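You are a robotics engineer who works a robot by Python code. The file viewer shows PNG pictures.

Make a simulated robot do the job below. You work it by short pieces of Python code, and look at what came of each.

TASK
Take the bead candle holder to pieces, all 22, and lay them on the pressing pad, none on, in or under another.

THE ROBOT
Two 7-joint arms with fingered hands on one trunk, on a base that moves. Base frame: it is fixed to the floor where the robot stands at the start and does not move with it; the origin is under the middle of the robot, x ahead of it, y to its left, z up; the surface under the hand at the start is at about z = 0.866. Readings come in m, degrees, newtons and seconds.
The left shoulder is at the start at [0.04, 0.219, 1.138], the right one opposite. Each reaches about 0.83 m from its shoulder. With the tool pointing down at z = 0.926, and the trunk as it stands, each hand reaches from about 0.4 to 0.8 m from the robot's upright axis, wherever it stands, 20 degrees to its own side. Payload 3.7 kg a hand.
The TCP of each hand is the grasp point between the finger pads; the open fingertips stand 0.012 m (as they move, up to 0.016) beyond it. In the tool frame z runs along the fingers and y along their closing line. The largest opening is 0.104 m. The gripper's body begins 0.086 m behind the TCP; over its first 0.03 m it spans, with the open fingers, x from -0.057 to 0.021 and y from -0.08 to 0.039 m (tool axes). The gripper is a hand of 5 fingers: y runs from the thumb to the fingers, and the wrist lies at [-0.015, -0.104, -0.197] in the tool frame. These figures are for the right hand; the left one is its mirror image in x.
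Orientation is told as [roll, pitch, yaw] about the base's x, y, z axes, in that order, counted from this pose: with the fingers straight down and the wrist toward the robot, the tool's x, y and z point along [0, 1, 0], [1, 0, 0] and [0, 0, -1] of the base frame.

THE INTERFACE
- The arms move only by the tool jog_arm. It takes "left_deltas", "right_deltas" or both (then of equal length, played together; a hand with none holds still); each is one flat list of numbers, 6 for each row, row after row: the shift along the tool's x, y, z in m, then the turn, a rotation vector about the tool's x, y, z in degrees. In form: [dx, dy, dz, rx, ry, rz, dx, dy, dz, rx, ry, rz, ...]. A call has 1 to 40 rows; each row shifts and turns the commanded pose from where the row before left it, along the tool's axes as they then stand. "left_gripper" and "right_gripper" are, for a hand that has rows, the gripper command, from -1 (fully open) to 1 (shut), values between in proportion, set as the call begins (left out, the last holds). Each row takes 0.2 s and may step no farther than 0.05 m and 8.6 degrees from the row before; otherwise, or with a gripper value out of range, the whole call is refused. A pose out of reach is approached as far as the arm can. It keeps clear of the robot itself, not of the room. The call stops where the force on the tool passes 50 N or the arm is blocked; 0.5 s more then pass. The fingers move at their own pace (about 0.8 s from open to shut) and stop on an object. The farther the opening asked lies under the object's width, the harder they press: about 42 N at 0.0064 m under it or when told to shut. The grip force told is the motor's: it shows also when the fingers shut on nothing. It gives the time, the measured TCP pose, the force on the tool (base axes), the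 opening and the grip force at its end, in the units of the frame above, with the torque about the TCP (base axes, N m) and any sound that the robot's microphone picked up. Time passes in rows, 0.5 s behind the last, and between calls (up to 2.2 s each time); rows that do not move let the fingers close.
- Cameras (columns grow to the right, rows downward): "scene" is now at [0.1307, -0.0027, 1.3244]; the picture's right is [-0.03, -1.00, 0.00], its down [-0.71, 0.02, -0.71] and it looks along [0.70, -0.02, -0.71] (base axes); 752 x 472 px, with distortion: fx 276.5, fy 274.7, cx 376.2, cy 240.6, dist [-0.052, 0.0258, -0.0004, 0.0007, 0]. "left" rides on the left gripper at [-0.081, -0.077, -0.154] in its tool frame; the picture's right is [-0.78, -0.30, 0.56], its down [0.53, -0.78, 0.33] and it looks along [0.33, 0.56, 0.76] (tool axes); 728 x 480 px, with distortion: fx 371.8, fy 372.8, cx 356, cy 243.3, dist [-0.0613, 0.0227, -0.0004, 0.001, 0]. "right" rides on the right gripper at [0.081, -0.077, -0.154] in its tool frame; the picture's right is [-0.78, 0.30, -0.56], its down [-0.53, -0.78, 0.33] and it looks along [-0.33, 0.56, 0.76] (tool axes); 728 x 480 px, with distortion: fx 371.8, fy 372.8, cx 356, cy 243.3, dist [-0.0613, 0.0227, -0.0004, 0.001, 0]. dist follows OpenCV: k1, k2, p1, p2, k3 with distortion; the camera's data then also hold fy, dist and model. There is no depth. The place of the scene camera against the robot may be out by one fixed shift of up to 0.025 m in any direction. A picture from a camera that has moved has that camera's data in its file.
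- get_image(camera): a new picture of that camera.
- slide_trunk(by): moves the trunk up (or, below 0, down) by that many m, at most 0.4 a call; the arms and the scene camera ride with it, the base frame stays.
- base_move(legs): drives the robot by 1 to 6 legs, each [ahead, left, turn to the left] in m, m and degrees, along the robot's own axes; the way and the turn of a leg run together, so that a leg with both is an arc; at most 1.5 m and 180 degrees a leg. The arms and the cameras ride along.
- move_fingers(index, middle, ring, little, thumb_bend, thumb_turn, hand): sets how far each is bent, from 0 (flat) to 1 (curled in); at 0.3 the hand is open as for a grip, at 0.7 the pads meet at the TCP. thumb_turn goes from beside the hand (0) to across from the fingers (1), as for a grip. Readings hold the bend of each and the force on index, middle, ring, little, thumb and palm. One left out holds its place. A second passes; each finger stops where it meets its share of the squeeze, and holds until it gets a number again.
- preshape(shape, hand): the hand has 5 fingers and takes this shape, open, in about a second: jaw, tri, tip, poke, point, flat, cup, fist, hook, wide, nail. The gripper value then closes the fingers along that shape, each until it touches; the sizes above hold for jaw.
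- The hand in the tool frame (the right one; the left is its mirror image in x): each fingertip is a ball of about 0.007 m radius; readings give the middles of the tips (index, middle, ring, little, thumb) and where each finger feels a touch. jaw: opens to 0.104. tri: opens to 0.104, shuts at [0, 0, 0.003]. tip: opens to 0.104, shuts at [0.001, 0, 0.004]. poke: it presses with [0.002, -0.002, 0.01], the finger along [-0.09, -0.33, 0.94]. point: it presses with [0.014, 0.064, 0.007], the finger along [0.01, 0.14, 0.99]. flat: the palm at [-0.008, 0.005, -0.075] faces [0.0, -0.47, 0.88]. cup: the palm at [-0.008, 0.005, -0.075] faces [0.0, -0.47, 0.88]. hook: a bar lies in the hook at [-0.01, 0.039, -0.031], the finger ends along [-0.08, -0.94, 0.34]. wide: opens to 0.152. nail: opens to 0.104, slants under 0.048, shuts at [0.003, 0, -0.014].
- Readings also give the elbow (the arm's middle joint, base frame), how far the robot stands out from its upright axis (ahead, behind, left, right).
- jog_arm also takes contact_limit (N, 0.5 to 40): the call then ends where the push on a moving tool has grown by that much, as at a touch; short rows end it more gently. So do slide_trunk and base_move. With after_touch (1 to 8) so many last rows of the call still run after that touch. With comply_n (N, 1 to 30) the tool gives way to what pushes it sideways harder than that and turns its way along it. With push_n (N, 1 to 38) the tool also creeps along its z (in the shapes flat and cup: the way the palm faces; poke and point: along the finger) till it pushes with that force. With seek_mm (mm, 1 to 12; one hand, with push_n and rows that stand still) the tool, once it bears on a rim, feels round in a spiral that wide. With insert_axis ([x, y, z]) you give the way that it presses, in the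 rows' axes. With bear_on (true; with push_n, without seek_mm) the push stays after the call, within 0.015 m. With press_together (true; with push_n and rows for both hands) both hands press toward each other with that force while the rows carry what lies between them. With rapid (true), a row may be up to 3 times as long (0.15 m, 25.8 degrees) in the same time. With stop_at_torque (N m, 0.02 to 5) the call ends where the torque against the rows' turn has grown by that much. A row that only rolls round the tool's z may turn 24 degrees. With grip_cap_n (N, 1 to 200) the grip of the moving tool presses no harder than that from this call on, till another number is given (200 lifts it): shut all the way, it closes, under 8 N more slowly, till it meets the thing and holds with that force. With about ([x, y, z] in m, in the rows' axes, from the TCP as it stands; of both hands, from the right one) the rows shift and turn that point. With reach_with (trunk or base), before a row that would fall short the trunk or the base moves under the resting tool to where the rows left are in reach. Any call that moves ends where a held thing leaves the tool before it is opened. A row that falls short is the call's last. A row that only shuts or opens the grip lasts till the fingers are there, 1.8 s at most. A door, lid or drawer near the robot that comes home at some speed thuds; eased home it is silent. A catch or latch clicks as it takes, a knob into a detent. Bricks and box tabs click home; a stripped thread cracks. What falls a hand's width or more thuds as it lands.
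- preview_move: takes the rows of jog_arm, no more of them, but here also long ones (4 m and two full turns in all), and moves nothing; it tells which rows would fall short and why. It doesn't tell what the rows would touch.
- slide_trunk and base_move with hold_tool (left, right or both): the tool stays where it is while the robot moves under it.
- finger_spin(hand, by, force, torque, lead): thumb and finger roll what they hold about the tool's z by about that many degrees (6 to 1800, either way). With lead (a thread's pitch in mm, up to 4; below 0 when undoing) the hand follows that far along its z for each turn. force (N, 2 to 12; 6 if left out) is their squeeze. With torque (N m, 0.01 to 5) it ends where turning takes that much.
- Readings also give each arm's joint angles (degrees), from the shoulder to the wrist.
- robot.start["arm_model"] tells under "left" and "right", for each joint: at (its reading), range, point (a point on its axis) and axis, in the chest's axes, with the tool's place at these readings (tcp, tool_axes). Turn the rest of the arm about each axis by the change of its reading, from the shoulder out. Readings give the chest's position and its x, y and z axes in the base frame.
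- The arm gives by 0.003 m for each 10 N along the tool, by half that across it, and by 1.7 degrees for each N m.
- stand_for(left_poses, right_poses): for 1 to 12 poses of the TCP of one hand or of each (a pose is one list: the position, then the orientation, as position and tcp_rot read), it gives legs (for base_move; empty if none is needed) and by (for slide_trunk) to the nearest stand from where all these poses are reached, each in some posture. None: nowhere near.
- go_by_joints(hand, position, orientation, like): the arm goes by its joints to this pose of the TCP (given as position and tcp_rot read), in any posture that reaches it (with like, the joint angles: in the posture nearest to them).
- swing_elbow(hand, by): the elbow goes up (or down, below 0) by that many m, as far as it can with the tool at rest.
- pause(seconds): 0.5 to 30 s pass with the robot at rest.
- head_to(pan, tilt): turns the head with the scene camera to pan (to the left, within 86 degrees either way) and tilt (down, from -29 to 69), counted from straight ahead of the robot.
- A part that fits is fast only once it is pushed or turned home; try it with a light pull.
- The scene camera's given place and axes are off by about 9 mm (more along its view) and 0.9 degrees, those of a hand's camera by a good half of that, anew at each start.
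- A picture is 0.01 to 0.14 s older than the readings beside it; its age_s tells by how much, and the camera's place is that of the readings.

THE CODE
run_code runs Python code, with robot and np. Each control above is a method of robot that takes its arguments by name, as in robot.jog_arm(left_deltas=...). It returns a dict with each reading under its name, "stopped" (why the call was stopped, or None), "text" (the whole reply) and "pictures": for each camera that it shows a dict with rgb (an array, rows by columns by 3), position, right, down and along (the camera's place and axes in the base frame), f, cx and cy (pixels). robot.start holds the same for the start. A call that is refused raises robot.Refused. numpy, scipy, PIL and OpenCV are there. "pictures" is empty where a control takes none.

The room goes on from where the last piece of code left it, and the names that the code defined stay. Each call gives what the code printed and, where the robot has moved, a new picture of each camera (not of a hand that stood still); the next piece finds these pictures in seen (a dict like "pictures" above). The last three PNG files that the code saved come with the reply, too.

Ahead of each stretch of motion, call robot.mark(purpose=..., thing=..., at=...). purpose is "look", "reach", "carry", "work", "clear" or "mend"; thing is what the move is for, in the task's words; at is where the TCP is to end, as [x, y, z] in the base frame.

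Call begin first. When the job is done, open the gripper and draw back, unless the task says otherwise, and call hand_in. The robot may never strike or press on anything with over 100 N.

Request:
begin()

```text
The code runs in /workdir/runs/start0.
clock: 0.0
left_position: [0.4522, 0.2833, 1.2499]
left_tcp_rot: [-0.1, -0.1, 0.1]
left_force: [0.1, -0.1, -0.3]
left_torque: [0.03, -0.02, 0.04]
left_width: 0.1036
left_gripper_force: 0.1
left_shape: jaw
left_bend: [0.3, 0.3, 0.3, 0.3, 0.3, 0.97]
left_finger forces: [0.1, 0.0, 0.0, 0.0, 0.0, 0.1]
left_fingertips: [[-0.0063, 0.0577, 0.0032], [0.0103, 0.0587, 0.0039], [0.0278, 0.0609, -0.0002], [0.0429, 0.0564, -0.019], [0.0, -0.0591, 0.0016]]
left_joint angles: [108.4, 49.2, -50.7, 94.9, 78.9, -115.3, 39.0]
left_elbow: [0.2459, 0.4477, 1.2203]
right_position: [0.4866, -0.1181, 1.238]
right_tcp_rot: [0.0, 0.1, -0.2]
right_force: [0.1, -0.6, -0.9]
right_torque: [-0.01, 0.04, 0.0]
right_width: 0.1035
right_gripper_force: 0.0
right_shape: jaw
right_bend: [0.3, 0.3, 0.3, 0.3, 0.3, 0.97]
right_finger forces: [0.0, 0.0, 0.0, 0.0, 0.0, 0.0]
right_fingertips: [[0.0058, 0.0578, 0.0034], [-0.0109, 0.059, 0.0039], [-0.0277, 0.0591, 0.0], [-0.0434, 0.0571, -0.0183], [0.0, -0.0586, 0.0018]]
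right_joint angles: [115.7, 29.2, -67.0, 89.7, 79.6, -107.1, 57.0]
right_elbow: [0.2935, -0.3595, 1.2705]
trunk travel left (down, up): [-0.375, 0.096]
robot x, y, heading: [-0.0012, -0.0022, -0.2]
stands out: [0.563, 0.359, 0.528, 0.433]
chest position: [0.0025, 0.0008, 1.1378]
chest axes: [[1.0, 0.0, -0.0021], [0.0, 1.0, -0.0007], [0.0021, 0.0007, 1.0]]
head pan, tilt: [-2.0, 45.0]
at 0 s; pictures: scene, right, left
```

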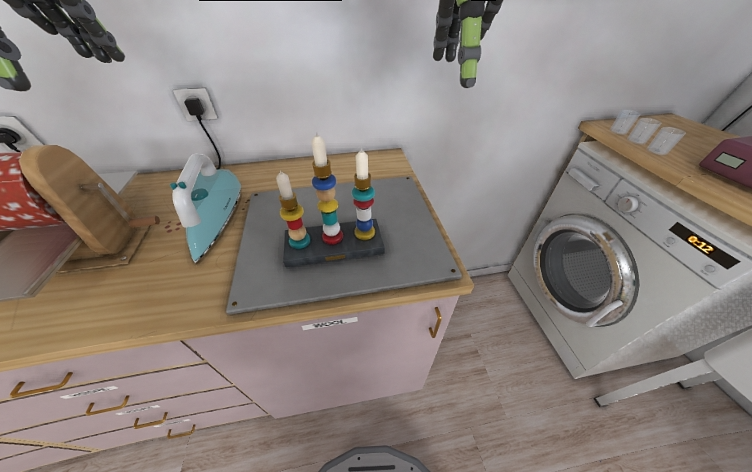

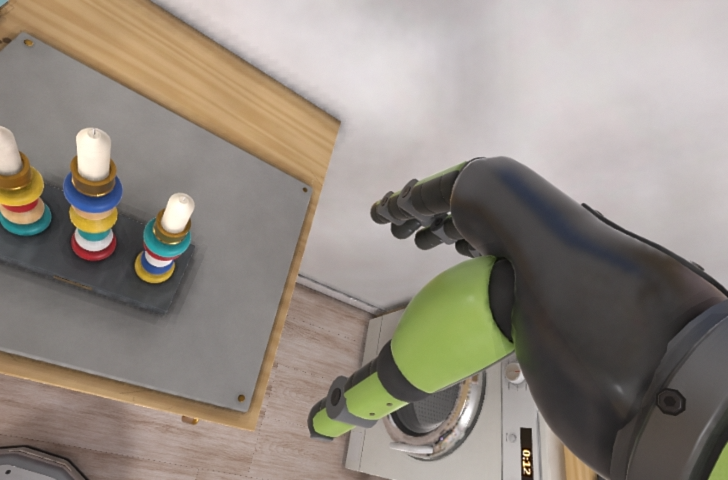

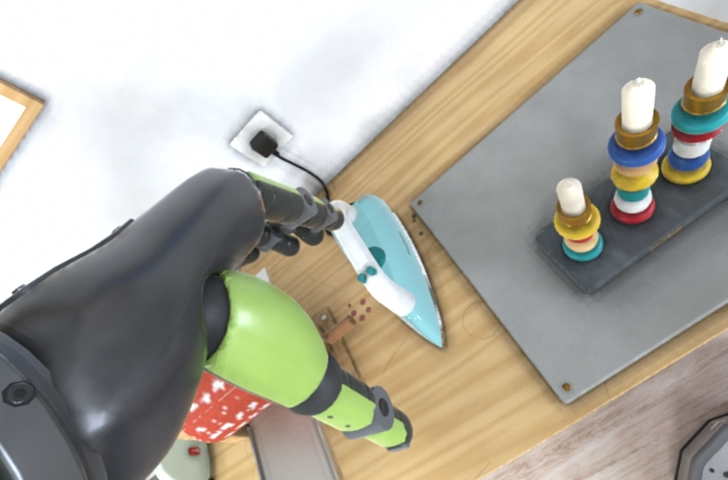

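```python
import cv2, os
from PIL import Image
print(robot.start.keys())
for k,p in robot.start['pictures'].items():
    print(k,{a:(b if a!='rgb' else b.shape) for a,b in p.items()})
P0=robot.start['pictures']
def crop(p,x0,y0,x1,y1,s,name):
    im=p['rgb'] if isinstance(p,dict) else p
    c=cv2.resize(im[y0:y1,x0:x1],None,fx=s,fy=s,interpolation=cv2.INTER_CUBIC)
    Image.fromarray(c).save(name)
crop(P0['scene'],210,115,490,325,4.5,'a.png')
crop(P0['right'],0,100,240,330,4.5,'b.png')
crop(P0['left'],510,20,728,310,4.5,'c.png')
print(os.getcwd(), os.listdir('.'))
print(robot.start['arm_model'])
```

```text
dict_keys(['stopped', 'text', 'clock', 'left_position', 'left_tcp_rot', 'left_force', 'left_torque', 'left_width', 'left_gripper_force', 'left_shape', 'left_bend', 'left_finger forces', 'left_fingertips', 'left_joint angles', 'left_elbow', 'right_position', 'right_tcp_rot', 'right_force', 'right_torque', 'right_width', 'right_gripper_force', 'right_shape', 'right_bend', 'right_finger forces', 'right_fingertips', 'right_joint angles', 'right_elbow', 'trunk travel left (down, up)', 'robot x, y, heading', 'stands out', 'chest position', 'chest axes', 'head pan, tilt', 'pictures', 'arm_model'])
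scene {'position': array([ 0.1307, -0.0027,  1.3244]), 'right': array([-3.420e-02, -9.994e-01,  8.000e-04]), 'down': array([-0.7084,  0.0237, -0.7054]), 'along': array([ 0.705 , -0.0247, -0.7088]), 'f': 276.5, 'cx': 376.2, 'cy': 240.6, 'fy': 274.7, 'dist': array([-0.052 ,  0.0258, -0.0004,  0.0007,  0.    ]), 'model': 'radial', 'age_s': 0.089, 'rgb': (472, 752, 3)}
right {'position': array([ 0.4107, -0.0356,  1.3925]), 'right': array([ 0.295 , -0.7774,  0.5554]), 'down': array([-0.7781, -0.5329, -0.3325]), 'along': array([ 0.5545, -0.3341, -0.7621]), 'f': 371.8, 'cx': 356.0, 'cy': 243.3, 'fy': 372.8, 'dist': array([-0.0613,  0.0227, -0.0004,  0.001 ,  0.    ]), 'model': 'radial', 'age_s': 0.117, 'rgb': (480, 728, 3)}
left {'position': array([0.3755, 0.2021, 1.4042]), 'right': array([-0.2959, -0.7778, -0.5544]), 'down': array([-0.7778,  0.5332, -0.3328]), 'along': array([ 0.5545,  0.3328, -0.7628]), 'f': 371.8, 'cx': 356.0, 'cy': 243.3, 'fy': 372.8, 'dist': array([-0.0613,  0.0227, -0.0004,  0.001 ,  0.    ]), 'model': 'radial', 'age_s': 0.106, 'rgb': (480, 728, 3)}
/workdir/runs/start0 ['now.json', '.link', '.new', 'a.png', '.mark', 'c.png', '.shown', 'printed.txt', 'pics', 'b.png']
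{'left': {'at': [108.35, 49.21, -50.73, 94.85, 78.9, -115.28, 38.99], 'range': [[-66.0, 170.0], [-23.0, 147.0], [-147.0, 147.0], [2.0, 144.0], [-164.0, 164.0], [-115.0, 115.0], [-172.0, 172.0]], 'point': [[0.0377, 0.1498, 0.0008], [0.0377, 0.2183, 0.0008], [0.0966, 0.2903, 0.0206], [0.2413, 0.4483, 0.0824], [0.2825, 0.4093, 0.1595], [0.3426, 0.2961, 0.3119], [0.3759, 0.2961, 0.2681]], 'axis': [[0.0, -1.0, -0.0007], [-0.3168, -0.0007, 0.9485], [-0.6196, -0.757, -0.2075], [0.6999, -0.4131, -0.5827], [-0.3017, 0.5685, -0.7653], [-0.5006, -0.7777, -0.3803], [-0.6048, -0.0001, 0.7964]], 'slides': [False, False, False, False, False, False, False], 'tcp': [0.4478, 0.2811, 0.1151], 'tool_axes': [[-0.0006, 1.0, -0.0004], [1.0, 0.0006, 0.0038], [0.0038, -0.0004, -1.0]]}, 'right': {'at': [115.72, 29.21, -66.97, 89.67, 79.56, -107.12, 56.99], 'range': [[-66.0, 170.0], [-23.0, 147.0], [-147.0, 147.0], [2.0, 144.0], [-164.0, 164.0], [-115.0, 115.0], [-172.0, 172.0]], 'point': [[0.0377, -0.1515, 0.0006], [0.0377, -0.22, 0.0005], [0.1124, -0.2664, 0.0367], [0.2915, -0.3588, 0.132], [0.3295, -0.2937, 0.1911], [0.377, -0.1344, 0.3008], [0.4102, -0.1343, 0.2569]], 'axis': [[0.0, -1.0, -0.0007], [0.4358, 0.0007, -0.9], [0.7856, -0.4882, 0.38], [-0.5729, -0.342, 0.7449], [0.2382, 0.8001, 0.5505], [0.6675, -0.5466, 0.5056], [0.6041, 0.0006, -0.7969]], 'slides': [False, False, False, False, False, False, False], 'tcp': [0.482, -0.1191, 0.1038], 'tool_axes': [[0.0014, 1.0, 0.0018], [1.0, -0.0014, 0.0029], [0.0029, 0.0018, -1.0]]}}
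at 0 s; pictures: a.png, b.png, c.png
```

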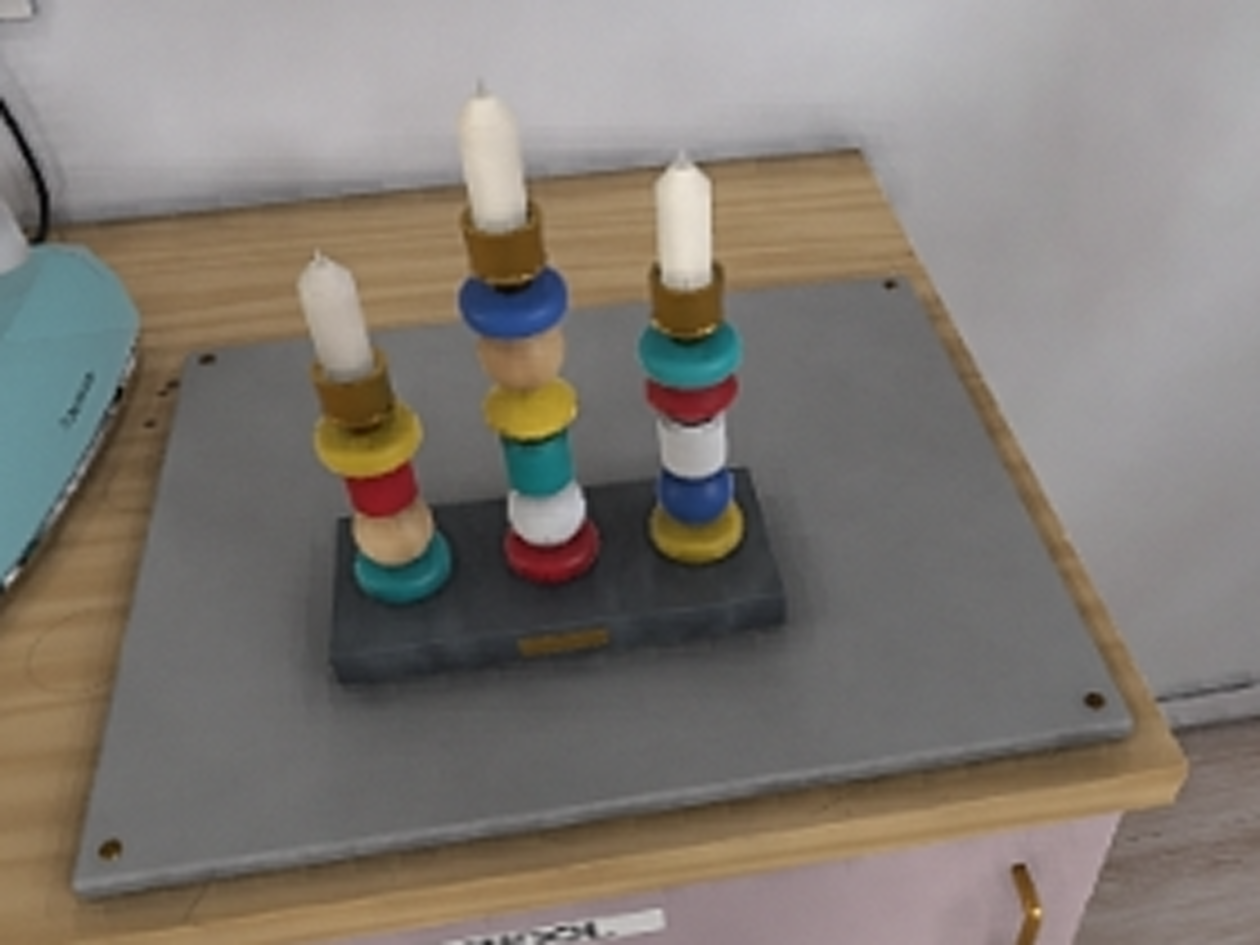

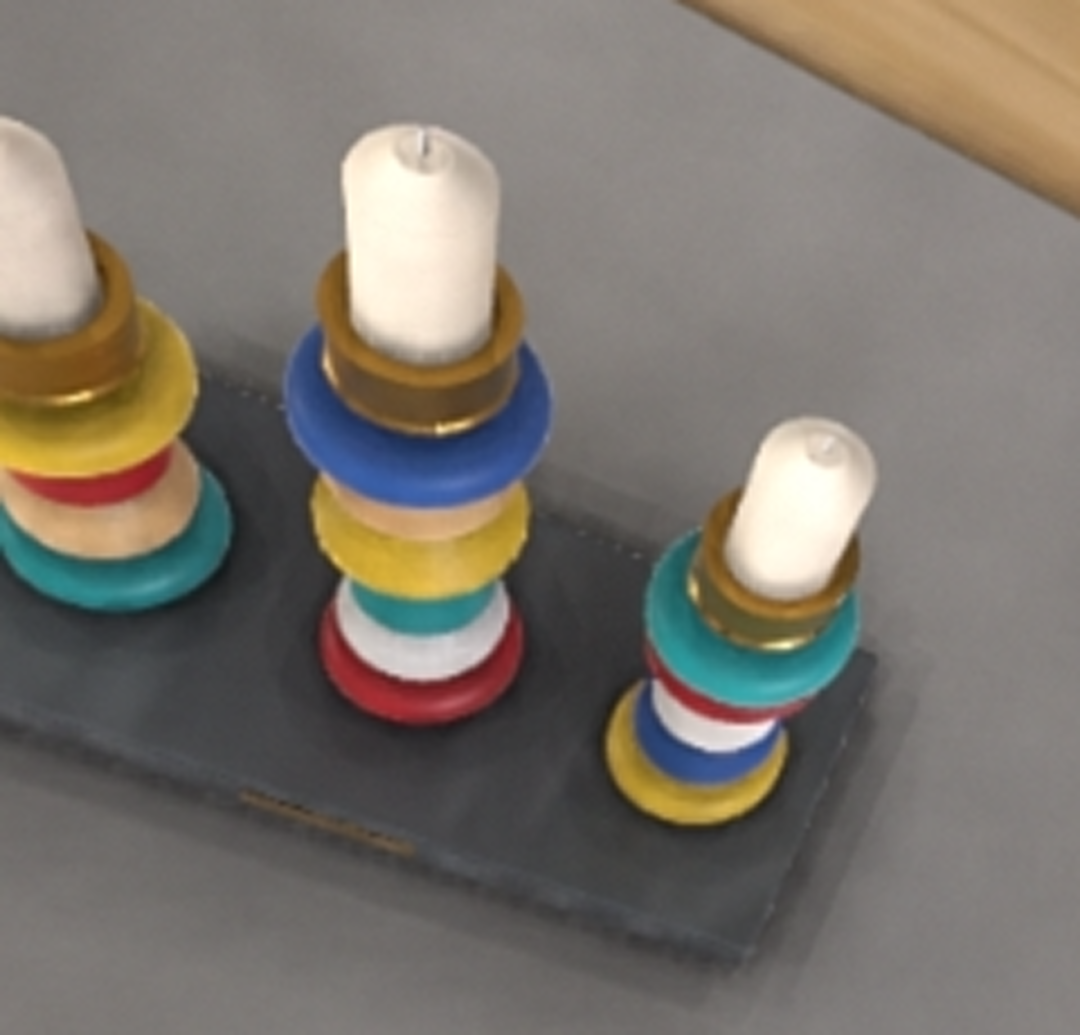

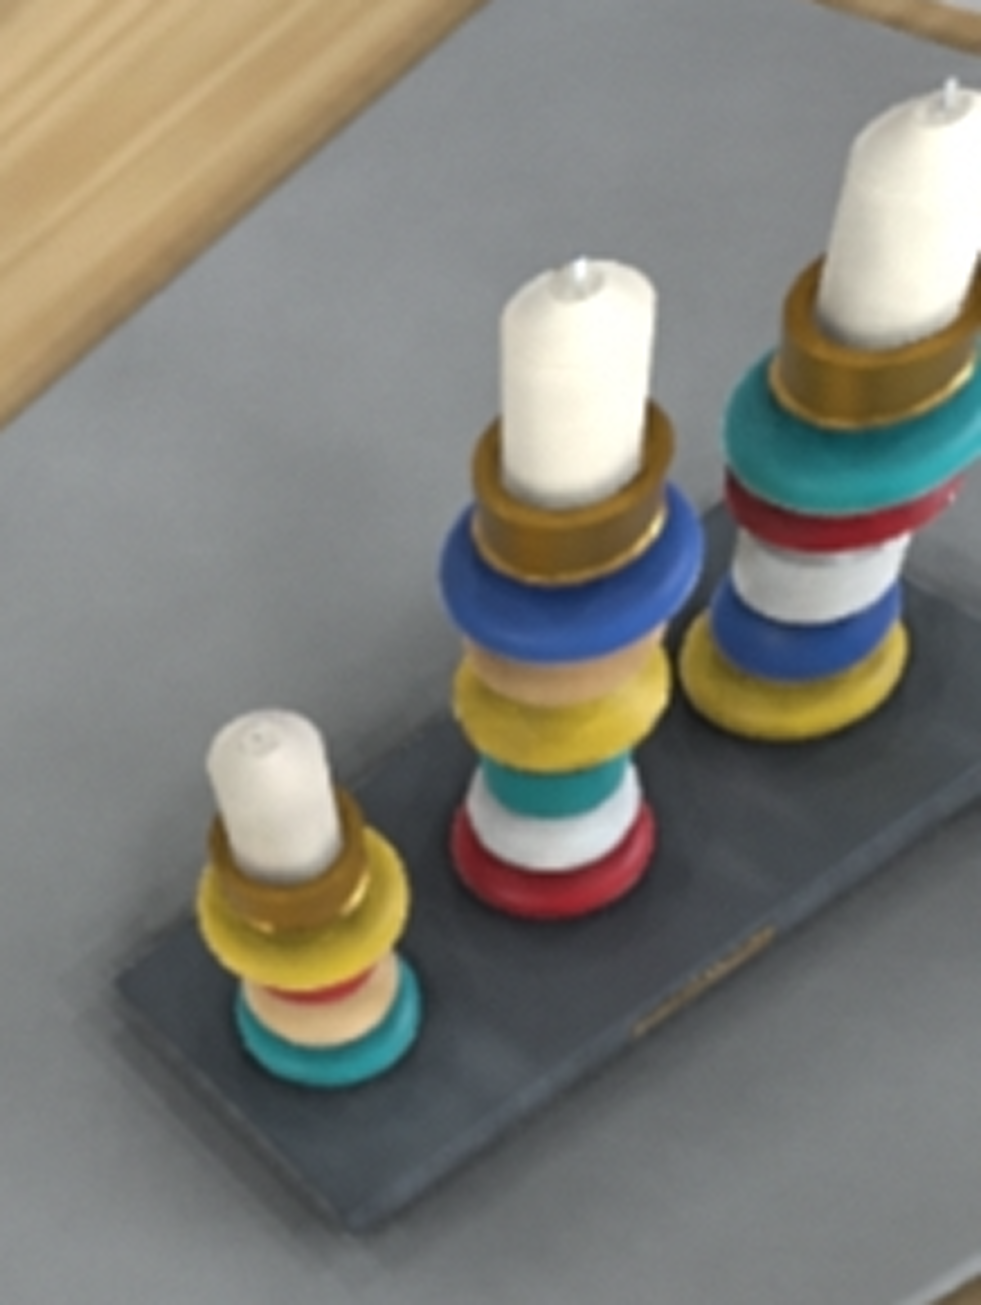

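```python
from scipy.spatial.transform import Rotation as Ro
from scipy.optimize import least_squares
np.set_printoptions(precision=4,suppress=True,linewidth=160)
def camR(p):
    R=np.array([p['right'],p['down'],p['along']],float).T
    u,s,vt=np.linalg.svd(R); return u@vt
def Kof(p): return np.array([[p['f'],0,p['cx']],[0,p['fy'],p['cy']],[0,0,1.]])
def ray(p,uv):
    n=cv2.undistortPointsIter(np.array([[uv]],float),Kof(p),np.array(p['dist'],float),None,None,(3,50,1e-9))[0,0]
    d=camR(p)@np.array([n[0],n[1],1.]); return np.array(p['position'],float),d/np.linalg.norm(d)
def proj(p,X):
    X=np.atleast_2d(X).astype(float)
    Xc=(X-np.array(p['position']))@camR(p)
    x=Xc[:,0]/Xc[:,2]; y=Xc[:,1]/Xc[:,2]; k1,k2,p1,p2,k3=p['dist']
    r2=x*x+y*y; g=1+k1*r2+k2*r2*r2
    return np.c_[p['f']*(x*g+2*p1*x*y+p2*(r2+2*x*x))+p['cx'],p['fy']*(y*g+p1*(r2+2*y*y)+2*p2*x*y)+p['cy']]
def onz(p,uv,z):
    o,d=ray(p,uv); return o+d*(z-o[2])/d[2]
def tri(obs):
    A=np.zeros((3,3));b=np.zeros(3)
    for p,uv in obs:
        o,d=ray(p,uv); M=np.eye(3)-np.outer(d,d);A+=M;b+=M@o
    X=np.linalg.solve(A,b)
    return X,[proj(p,X)[0]-uv for p,uv in obs]
def ua(x,y,x0=210,y0=115,s=4.5): return (x0+(x+.5)/s-.5,y0+(y+.5)/s-.5)
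ub=lambda x,y: ua(x,y,0,100); uc=lambda x,y: ua(x,y,510,20)
S,Rr,L=P0['scene'],P0['right'],P0['left']
def blob(p,uv,r=5):
    x,y=int(round(uv[0])),int(round(uv[1])); im=p['rgb'][y-r:y+r+1,x-r:x+r+1].astype(float)
    w=np.clip(np.median(im[...,2])-im[...,2]-12,0,None); Y,X=np.mgrid[y-r:y+r+1,x-r:x+r+1]
    return (float((w*X).sum()/w.sum()),float((w*Y).sum()/w.sum()))
feats={
'rivFL':{'scene':blob(S,ua(207,358),3),'right':blob(Rr,(28,42)),'left':blob(L,(419,203),4)},
'rivFR':{'scene':blob(S,ua(889,285),2),'right':blob(Rr,(305,189),4),'left':blob(L,(639,12),4)},
'rivNL':{'scene':blob(S,ua(110,849),4),'left':blob(L,(567,386))},
'rivNR':{'scene':blob(S,ua(1094,700),3),'right':blob(Rr,(241,398))},
'topM':{'scene':ua(482,97),'right':ub(424,152),'left':uc(578,281)},
'topR':{'scene':ua(683,166),'right':ub(823,452),'left':uc(948,108)},
'topL':{'scene':ua(321,264),'left':uc(257,741)},
'baseNL':{'scene':ua(332,657),'left':uc(348,1216)},
'baseFL':{'scene':ua(337,519),'left':uc(118,985)},
'baseNR':{'scene':ua(783,594),'right':ub(742,955)},
'baseFR':{'scene':ua(748,468),'right':ub(876,655)},
}
for k,f in feats.items():
    X,e=tri([(P0[c],np.array(uv)) for c,uv in f.items()]); print(k,X,np.round(e,1).tolist())
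    if len(f)==3:
        X,e=tri([(P0[c],np.array(uv)) for c,uv in f.items() if c!='scene']); print('    hands only',X,np.round(e,1).tolist())
```

```text
rivFL [0.7453 0.2908 0.8898] [[3.4, 1.1], [-7.2, -6.2], [-0.1, -0.1]]
    hands only [0.7581 0.294  0.8697] [[0.4, -0.8], [0.4, 0.5]]
rivFR [ 0.8018 -0.1207  0.8986] [[2.4, 0.3], [-4.0, -2.5], [0.3, -1.6]]
    hands only [ 0.8188 -0.1328  0.8769] [[-0.2, 0.3], [-0.3, -0.3]]
rivNL [0.4066 0.2428 0.8956] [[1.1, -0.7], [-0.6, 1.7]]
rivNR [ 0.4738 -0.1754  0.8895] [[3.2, -0.3], [-4.2, -2.5]]
topM [0.5503 0.0683 1.1341] [[4.9, 2.0], [-12.5, -7.7], [-0.6, -2.6]]
    hands only [0.5559 0.0639 1.1229] [[-0.4, 0.6], [-0.5, -0.5]]
topR [0.5589 0.0006 1.1031] [[4.0, 1.4], [-9.1, -5.3], [0.5, -3.8]]
    hands only [ 0.5652 -0.006   1.09  ] [[-0.4, 0.8], [-0.7, -0.7]]
topL [0.5337 0.1398 1.0833] [[0.3, -0.3], [-0.3, 0.8]]
baseNL [0.4871 0.1645 0.9177] [[0.6, -0.5], [-0.5, 1.2]]
baseFL [0.5706 0.1777 0.9227] [[0.6, -0.5], [-0.4, 1.2]]
baseNR [ 0.5199 -0.0391  0.9146] [[3.7, 0.1], [-5.8, -3.5]]
baseFR [ 0.6116 -0.0258  0.912 ] [[3.1, 0.1], [-4.8, -3.3]]
at 0 s; pictures: none, as the robot has not moved
```

```python
import time
def corr(p,c):
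    q=dict(p); R=camR(p)
    q['position']=np.array(p['position'])+R@c[:3]
    R2=R@Ro.from_rotvec(c[3:]).as_matrix()
    q['right'],q['down'],q['along']=R2.T
    return q
names=list(feats)
X0={k:tri([(P0[c],np.array(uv)) for c,uv in f.items()])[0] for k,f in feats.items()}
def res(v):
    C={'scene':v[0:6],'right':v[6:12],'left':v[12:18]}; X=dict(zip(names,v[18:].reshape(-1,3)))
    r=[]
    Q={c:corr(P0[c],C[c]) for c in C}
    for k,f in feats.items():
        for c,uv in f.items(): r+=list((proj(Q[c],X[k])[0]-uv)/(0.4 if k.startswith('riv') else 0.7))
    r+=list(C['scene'][:3]/0.013)+list(C['scene'][3:]/np.radians(.55))
    for c in('right','left'): r+=list(C[c][:3]/0.003)+list(C[c][3:]/np.radians(.3))
    for g in (['rivFL','rivFR','rivNL','rivNR'],['baseNL','baseFL','baseNR','baseFR']):
        z=np.array([X[k][2] for k in g]); r+=list((z-z.mean())/0.0003)
    return np.array(r)
s=least_squares(res,np.r_[np.zeros(18),np.concatenate([X0[k] for k in names])])
print(s.cost); v=s.x
CC={'scene':v[0:6],'right':v[6:12],'left':v[12:18]}
for c in CC: print(c,CC[c][:3],np.degrees(CC[c][3:]))
XF=dict(zip(names,v[18:].reshape(-1,3)))
cov=np.linalg.inv(s.jac.T@s.jac); sd=np.sqrt(np.diag(cov))[18:].reshape(-1,3)
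for k,d in zip(names,sd): print(k,XF[k],d)
Q0={c:corr(P0[c],CC[c]) for c in CC}
zp=XF['rivFL'][2]
for n,uv in dict(FL=(190,352),FR=(905,275),NL=(75,888),NR=(1131,722)).items(): print(n,onz(Q0['scene'],ua(*uv),zp))
for n,uv in dict(wallL=(60,228),wallR=(860,150)).items(): print(n,onz(Q0['scene'],ua(*uv),zp-.008))
crop(P0['scene'],270,125,390,275,8,'a.png')
```

```text
4.097230724321026
scene [ 0.01    0.0096 -0.0007] [-0.2839  0.2952  0.1071]
right [-0.0005  0.0002 -0.0016] [-0.0581  0.005   0.233 ]
left [ 0.0001 -0.0012  0.0012] [-0.3035 -0.0926 -0.1727]
rivFL [0.7602 0.2968 0.867 ] [0.008  0.005  0.0099]
rivFR [ 0.8269 -0.1346  0.867 ] [0.0092 0.0051 0.0099]
rivNL [0.4098 0.2439 0.867 ] [0.0029 0.004  0.0099]
rivNR [ 0.4746 -0.187   0.867 ] [0.0035 0.0056 0.0099]
topM [0.5566 0.0654 1.1226] [0.0038 0.0023 0.0052]
topR [ 0.5664 -0.0048  1.0887] [0.0041 0.0028 0.0058]
topL [0.546  0.136  1.0613] [0.004  0.0026 0.0065]
baseNL [0.495  0.162  0.8896] [0.0036 0.0031 0.0095]
baseFL [0.5855 0.1763 0.8896] [0.0049 0.0033 0.0095]
baseNR [ 0.5247 -0.0458  0.8896] [0.004  0.0035 0.0095]
baseFR [ 0.6198 -0.032   0.8896] [0.0055 0.0034 0.0095]
FL [0.7682 0.309  0.867 ]
FR [ 0.8383 -0.1455  0.867 ]
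NL [0.3912 0.2526 0.867 ]
NR [ 0.4611 -0.201   0.867 ]
wallL [0.9396 0.4542 0.859 ]
wallR [ 1.0329 -0.1359  0.859 ]
at 0 s; pictures: a.png
```

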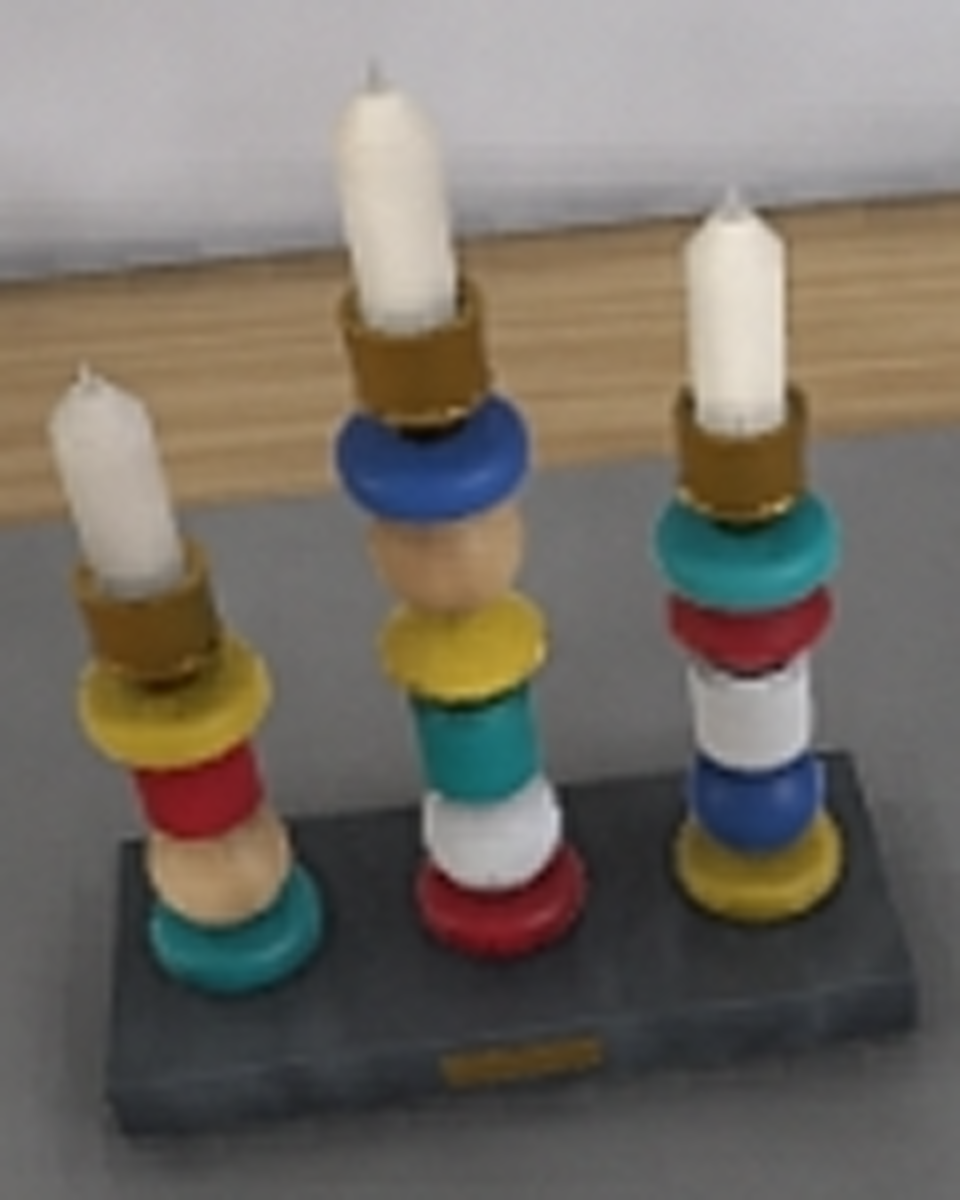

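```python
ud=lambda x,y: ua(x,y,270,125,8)
AX={'L':XF['topL'][:2].copy(),'M':XF['topM'][:2].copy(),'R':XF['topR'][:2].copy()}
def onaxis(p,uv,xy):
    o,d=ray(p,uv); t=((xy-o[:2])@d[:2])/(d[:2]@d[:2]); X=o+t*d
    return X,(X-o)@np.array(p['along'])
M={'L':[('disc',236,922,86),('ball',220,858,71),('disc',175,698,95),('cupbot',155,645,64),('cuptop',138,570,67),('top',88,380,50)],
'M':[('disc',501,886,84),('ball',492,822,69),('cylbot',480,757,60),('bic',463,645,83),('ball',446,540,78),('disc',432,455,96),('cupbot',422,385,68),('cuptop',412,308,71),('top',377,95,53)],
'R':[('disc',760,853,82),('ball',757,790,66),('cylbot',752,728,58),('bic',750,612,82),('disc',747,545,92),('cupbot',742,480,63),('cuptop',740,410,67),('top',733,212,50)]}
for c in M:
    for n,x,y,hw in M[c]:
        X,dep=onaxis(Q0['scene'],ud(x,y),AX[c]); print(c,n,X,'D=%.4f'%(2*hw/8*dep/276.5))
```

```text
L disc [0.5461 0.1358 0.8969] D=0.0461
L ball [0.5462 0.1353 0.9207] D=0.0369
L disc [0.5461 0.1355 0.975 ] D=0.0461
L cupbot [0.5457 0.1367 0.9918] D=0.0303
L cuptop [0.546  0.1359 1.0136] D=0.0308
L top [0.5461 0.1355 1.0641] D=0.0214
M disc [0.5566 0.0652 0.8978] D=0.0457
M ball [0.5566 0.0649 0.9215] D=0.0364
M cylbot [0.5566 0.0654 0.9445] D=0.0308
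M bic [0.5566 0.0654 0.9811] D=0.0407
M ball [0.5565 0.0656 1.0125] D=0.0366
M disc [0.5565 0.0658 1.0362] D=0.0436
M cupbot [0.5565 0.0657 1.0546] D=0.0301
M cuptop [0.5566 0.0654 1.0737] D=0.0305
M top [0.5565 0.066  1.122 ] D=0.0211
R disc [ 0.5664 -0.0055  0.8985] D=0.0452
R ball [ 0.5664 -0.0053  0.9219] D=0.0354
R cylbot [ 0.5664 -0.0046  0.9438] D=0.0303
R bic [ 0.5664 -0.0052  0.9817] D=0.0408
R disc [ 0.5664 -0.005   1.0021] D=0.0446
R cupbot [ 0.5664 -0.0044  1.0209] D=0.0298
R cuptop [ 0.5664 -0.0046  1.0402] D=0.0308
R top [ 0.5664 -0.0046  1.0897] D=0.0214
at 0 s; pictures: none, as the robot has not moved
```

```python
from scipy.spatial import ConvexHull
from scipy.ndimage import map_coordinates
from matplotlib.path import Path as MPath
```

```text
Traceback (most recent call last):
  File "code5", line 4, in <module>
    from matplotlib.path import Path as MPath
ModuleNotFoundError: No module named 'matplotlib'
at 0 s; pictures: none, as the robot has not moved
```

```python
G=dict(zb=0.890,dR=.0225,dh=.015,drc=.007,bR=.018,bh=.032,cR=.015,ch=.028,kR=.0205,kh=.026,kr=.009,kb=.002,uR=.015,uh=.021,un=.008,unR=.008,nR=.0105,nh=.049,nt=.008,ntr=.004,
       Lx=.546,Ly=.1355,Mx=.5566,My=.0654,Rx=.5664,Ry=-.0048)
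COL={'L':['disc','ball','cyl','disc','cup','candle'],'M':['disc','ball','cyl','bic','ball','disc','cup','candle'],'R':['disc','ball','cyl','bic','disc','cup','candle']}
def prof(k,g):
    if k=='disc':
        a=np.linspace(-np.pi/2,np.pi/2,13); return np.c_[g['dR']-g['drc']+g['drc']*np.cos(a),g['dh']/2*(1+np.sin(a))],g['dh']
    if k=='ball':
        m=np.arcsin(min(1,g['bh']/2/g['bR'])); a=np.linspace(-m,m,21); return np.c_[g['bR']*np.cos(a),g['bh']/2+g['bR']*np.sin(a)],g['bh']
    if k=='cyl': h=g['ch'];R=g['cR']; return np.c_[[R-.0012]+[R]*5+[R-.0012],np.r_[0,np.linspace(.0012,h-.0012,5),h]],h
    if k=='bic': h=g['kh']; return np.array([[g['kr'],0],[g['kR'],h/2-g['kb']],[g['kR'],h/2+g['kb']],[g['kr'],h]]),h
    if k=='cup': return np.c_[[g['uR']]*5,g['un']+np.linspace(0,g['uh'],5)],g['un']+g['uh']
    if k=='candle': return np.c_[[g['nR']]*7+[g['ntr']],np.r_[np.linspace(0,g['nh']-g['nt'],7),g['nh']]],g['nh']
PH=np.linspace(0,2*np.pi,48,endpoint=False)
def surf(pr,pos):
    return np.c_[(pr[:,0,None]*np.cos(PH)).ravel(),(pr[:,0,None]*np.sin(PH)).ravel(),np.repeat(pr[:,1],len(PH))]+pos
def pieces(g,cnt=None):
    out=[]
    for c in COL:
        z=g['zb']
        for i,k in enumerate(COL[c][:None if cnt is None else cnt[c]]):
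            pr,h=prof(k,g); out.append((c,i,k,surf(pr,np.array([g[c+'x'],g[c+'y'],z])),z,h)); z+=h
    return out
def sil(p,ps):
    # outline samples: (piece, vertex a, vertex b, t, normal)
    H=[]
    for pc in ps:
        uv=proj(p,pc[3]); h=ConvexHull(uv).vertices; H.append((uv,h,np.linalg.norm(pc[3].mean(0)-p['position'])))
    out=[]
    for j,(uv,h,dist) in enumerate(H):
        if ((ps[j][3]-p['position'])@p['along']).min()<0.03: continue
        occ=[H[m][0][H[m][1]].astype(np.float32) for m in range(len(H)) if m!=j and ((ps[m][0]==ps[j][0] and ps[m][1]>ps[j][1]) or (ps[m][0]!=ps[j][0] and H[m][2]<dist))]
        e=np.linalg.norm(uv[np.roll(h,-1)]-uv[h],axis=1); cs=np.r_[0,np.cumsum(e)]
        for s_ in np.arange(0,cs[-1],max(2.0,cs[-1]/70)):
            m=np.searchsorted(cs,s_,side='right')-1; a,b=h[m],h[(m+1)%len(h)]; t=(s_-cs[m])/e[m]
            q=uv[a]*(1-t)+uv[b]*t; d=(uv[b]-uv[a])/e[m]; n=np.array([d[1],-d[0]])
            if not(5<q[0]<p['rgb'].shape[1]-5 and 5<q[1]<p['rgb'].shape[0]-5): continue
            if any(cv2.pointPolygonTest(o,(float(q[0]),float(q[1])),True)>-1.5 for o in occ): continue
            if ps[j][2]=='candle' and max(a,b)//48==0: continue
            if 'mask' in p and p['mask'][int(q[1]),int(q[0])]: continue
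            out.append((j,a,b,t,n,q))
    return out
def edges(p,sm,w=2.5):
    lab=cv2.cvtColor(p['rgb'].astype(np.float32)/255,cv2.COLOR_RGB2Lab)
    ss=np.arange(-w-.5,w+.51,.25); q=np.array([s[5] for s in sm]); n=np.array([s[4] for s in sm])
    P=q[:,None]+ss[None,:,None]*n[:,None]
    V=np.stack([map_coordinates(lab[...,c],[P[...,1],P[...,0]],order=3) for c in range(3)],-1)
    g=np.linalg.norm(V[:,4:]-V[:,:-4],axis=-1); s2=ss[2:-2]
    i=g.argmax(1); ok=(i>0)&(i<len(s2)-1)&(g.max(1)>4)
    return q+s2[i][:,None]*n,ok
def overlay(p,ps,box,s,name,extra=None):
    x0,y0,x1,y1=box
    c=cv2.resize(p['rgb'][y0:y1,x0:x1],None,fx=s,fy=s,interpolation=cv2.INTER_CUBIC)
    f=lambda q:(int(round((q[0]-x0+.5)*s-.5)),int(round((q[1]-y0+.5)*s-.5)))
    if ps:
        for sm in sil(p,ps): cv2.circle(c,f(sm[5]),1,(255,0,255),-1)
    if extra is not None:
        for q in proj(p,extra): cv2.drawMarker(c,f(q),(255,0,0),cv2.MARKER_CROSS,14,1)
    if name: Image.fromarray(c).save(name)
    return c
def fitG(views,G,keys,its=5,w=2.5):
    G=dict(G)
    for it in range(its):
        ps=pieces(G); D=[]
        for p,cnt in views:
            ps=pieces(G,cnt); sm=sil(p,ps); e,ok=edges(p,sm,w); sm=[s for s,o in zip(sm,ok) if o]
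            off=np.r_[0,np.cumsum([len(x[3]) for x in ps])]
            D.append((p,cnt,np.array([off[s[0]]+s[1] for s in sm]),np.array([off[s[0]]+s[2] for s in sm]),np.array([s[3] for s in sm])[:,None],np.array([s[4] for s in sm]),e[ok]))
        v0=np.array([G[k] for k in keys])
        def rs(v):
            g=dict(G); g.update(zip(keys,v)); r=[]
            for p,cnt,a,b,t,n,e in D:
                A=np.concatenate([x[3] for x in pieces(g,cnt)])
                r.append(((proj(p,A[a]*(1-t)+A[b]*t)-e)*n).sum(1))
            return np.r_[np.concatenate(r),(v-v0)/0.002]
        s=least_squares(rs,v0,loss='soft_l1',f_scale=.5,x_scale=.001); G.update(zip(keys,s.x))
    print('rms',np.sqrt((s.fun**2).mean()),len(s.fun))
    return G
G=fitG([(Q0[c],None) for c in Q0],G,[k for k in G if k not in('unR',)])
print({k:round(float(v),4) for k,v in G.items()})
overlay(Q0['scene'],pieces(G),(270,125,390,275),8,'a.png')
overlay(Q0['right'],pieces(G),(0,110,220,300),5,'b.png')
_=overlay(Q0['left'],pieces(G),(540,30,728,280),5,'c.png')
```

```text
rms 0.4531356666518637 1889
{'zb': 0.8908, 'dR': 0.0226, 'dh': 0.0136, 'drc': 0.005, 'bR': 0.0183, 'bh': 0.0349, 'cR': 0.0149, 'ch': 0.0295, 'kR': 0.0204, 'kh': 0.0258, 'kr': 0.0095, 'kb': 0.0012, 'uR': 0.0155, 'uh': 0.0204, 'un': 0.0104, 'unR': 0.008, 'nR': 0.0107, 'nh': 0.0464, 'nt': 0.0061, 'ntr': 0.006, 'Lx': 0.5461, 'Ly': 0.1353, 'Mx': 0.5567, 'My': 0.0652, 'Rx': 0.5676, 'Ry': -0.005}
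at 0 s; pictures: a.png, b.png, c.png
```

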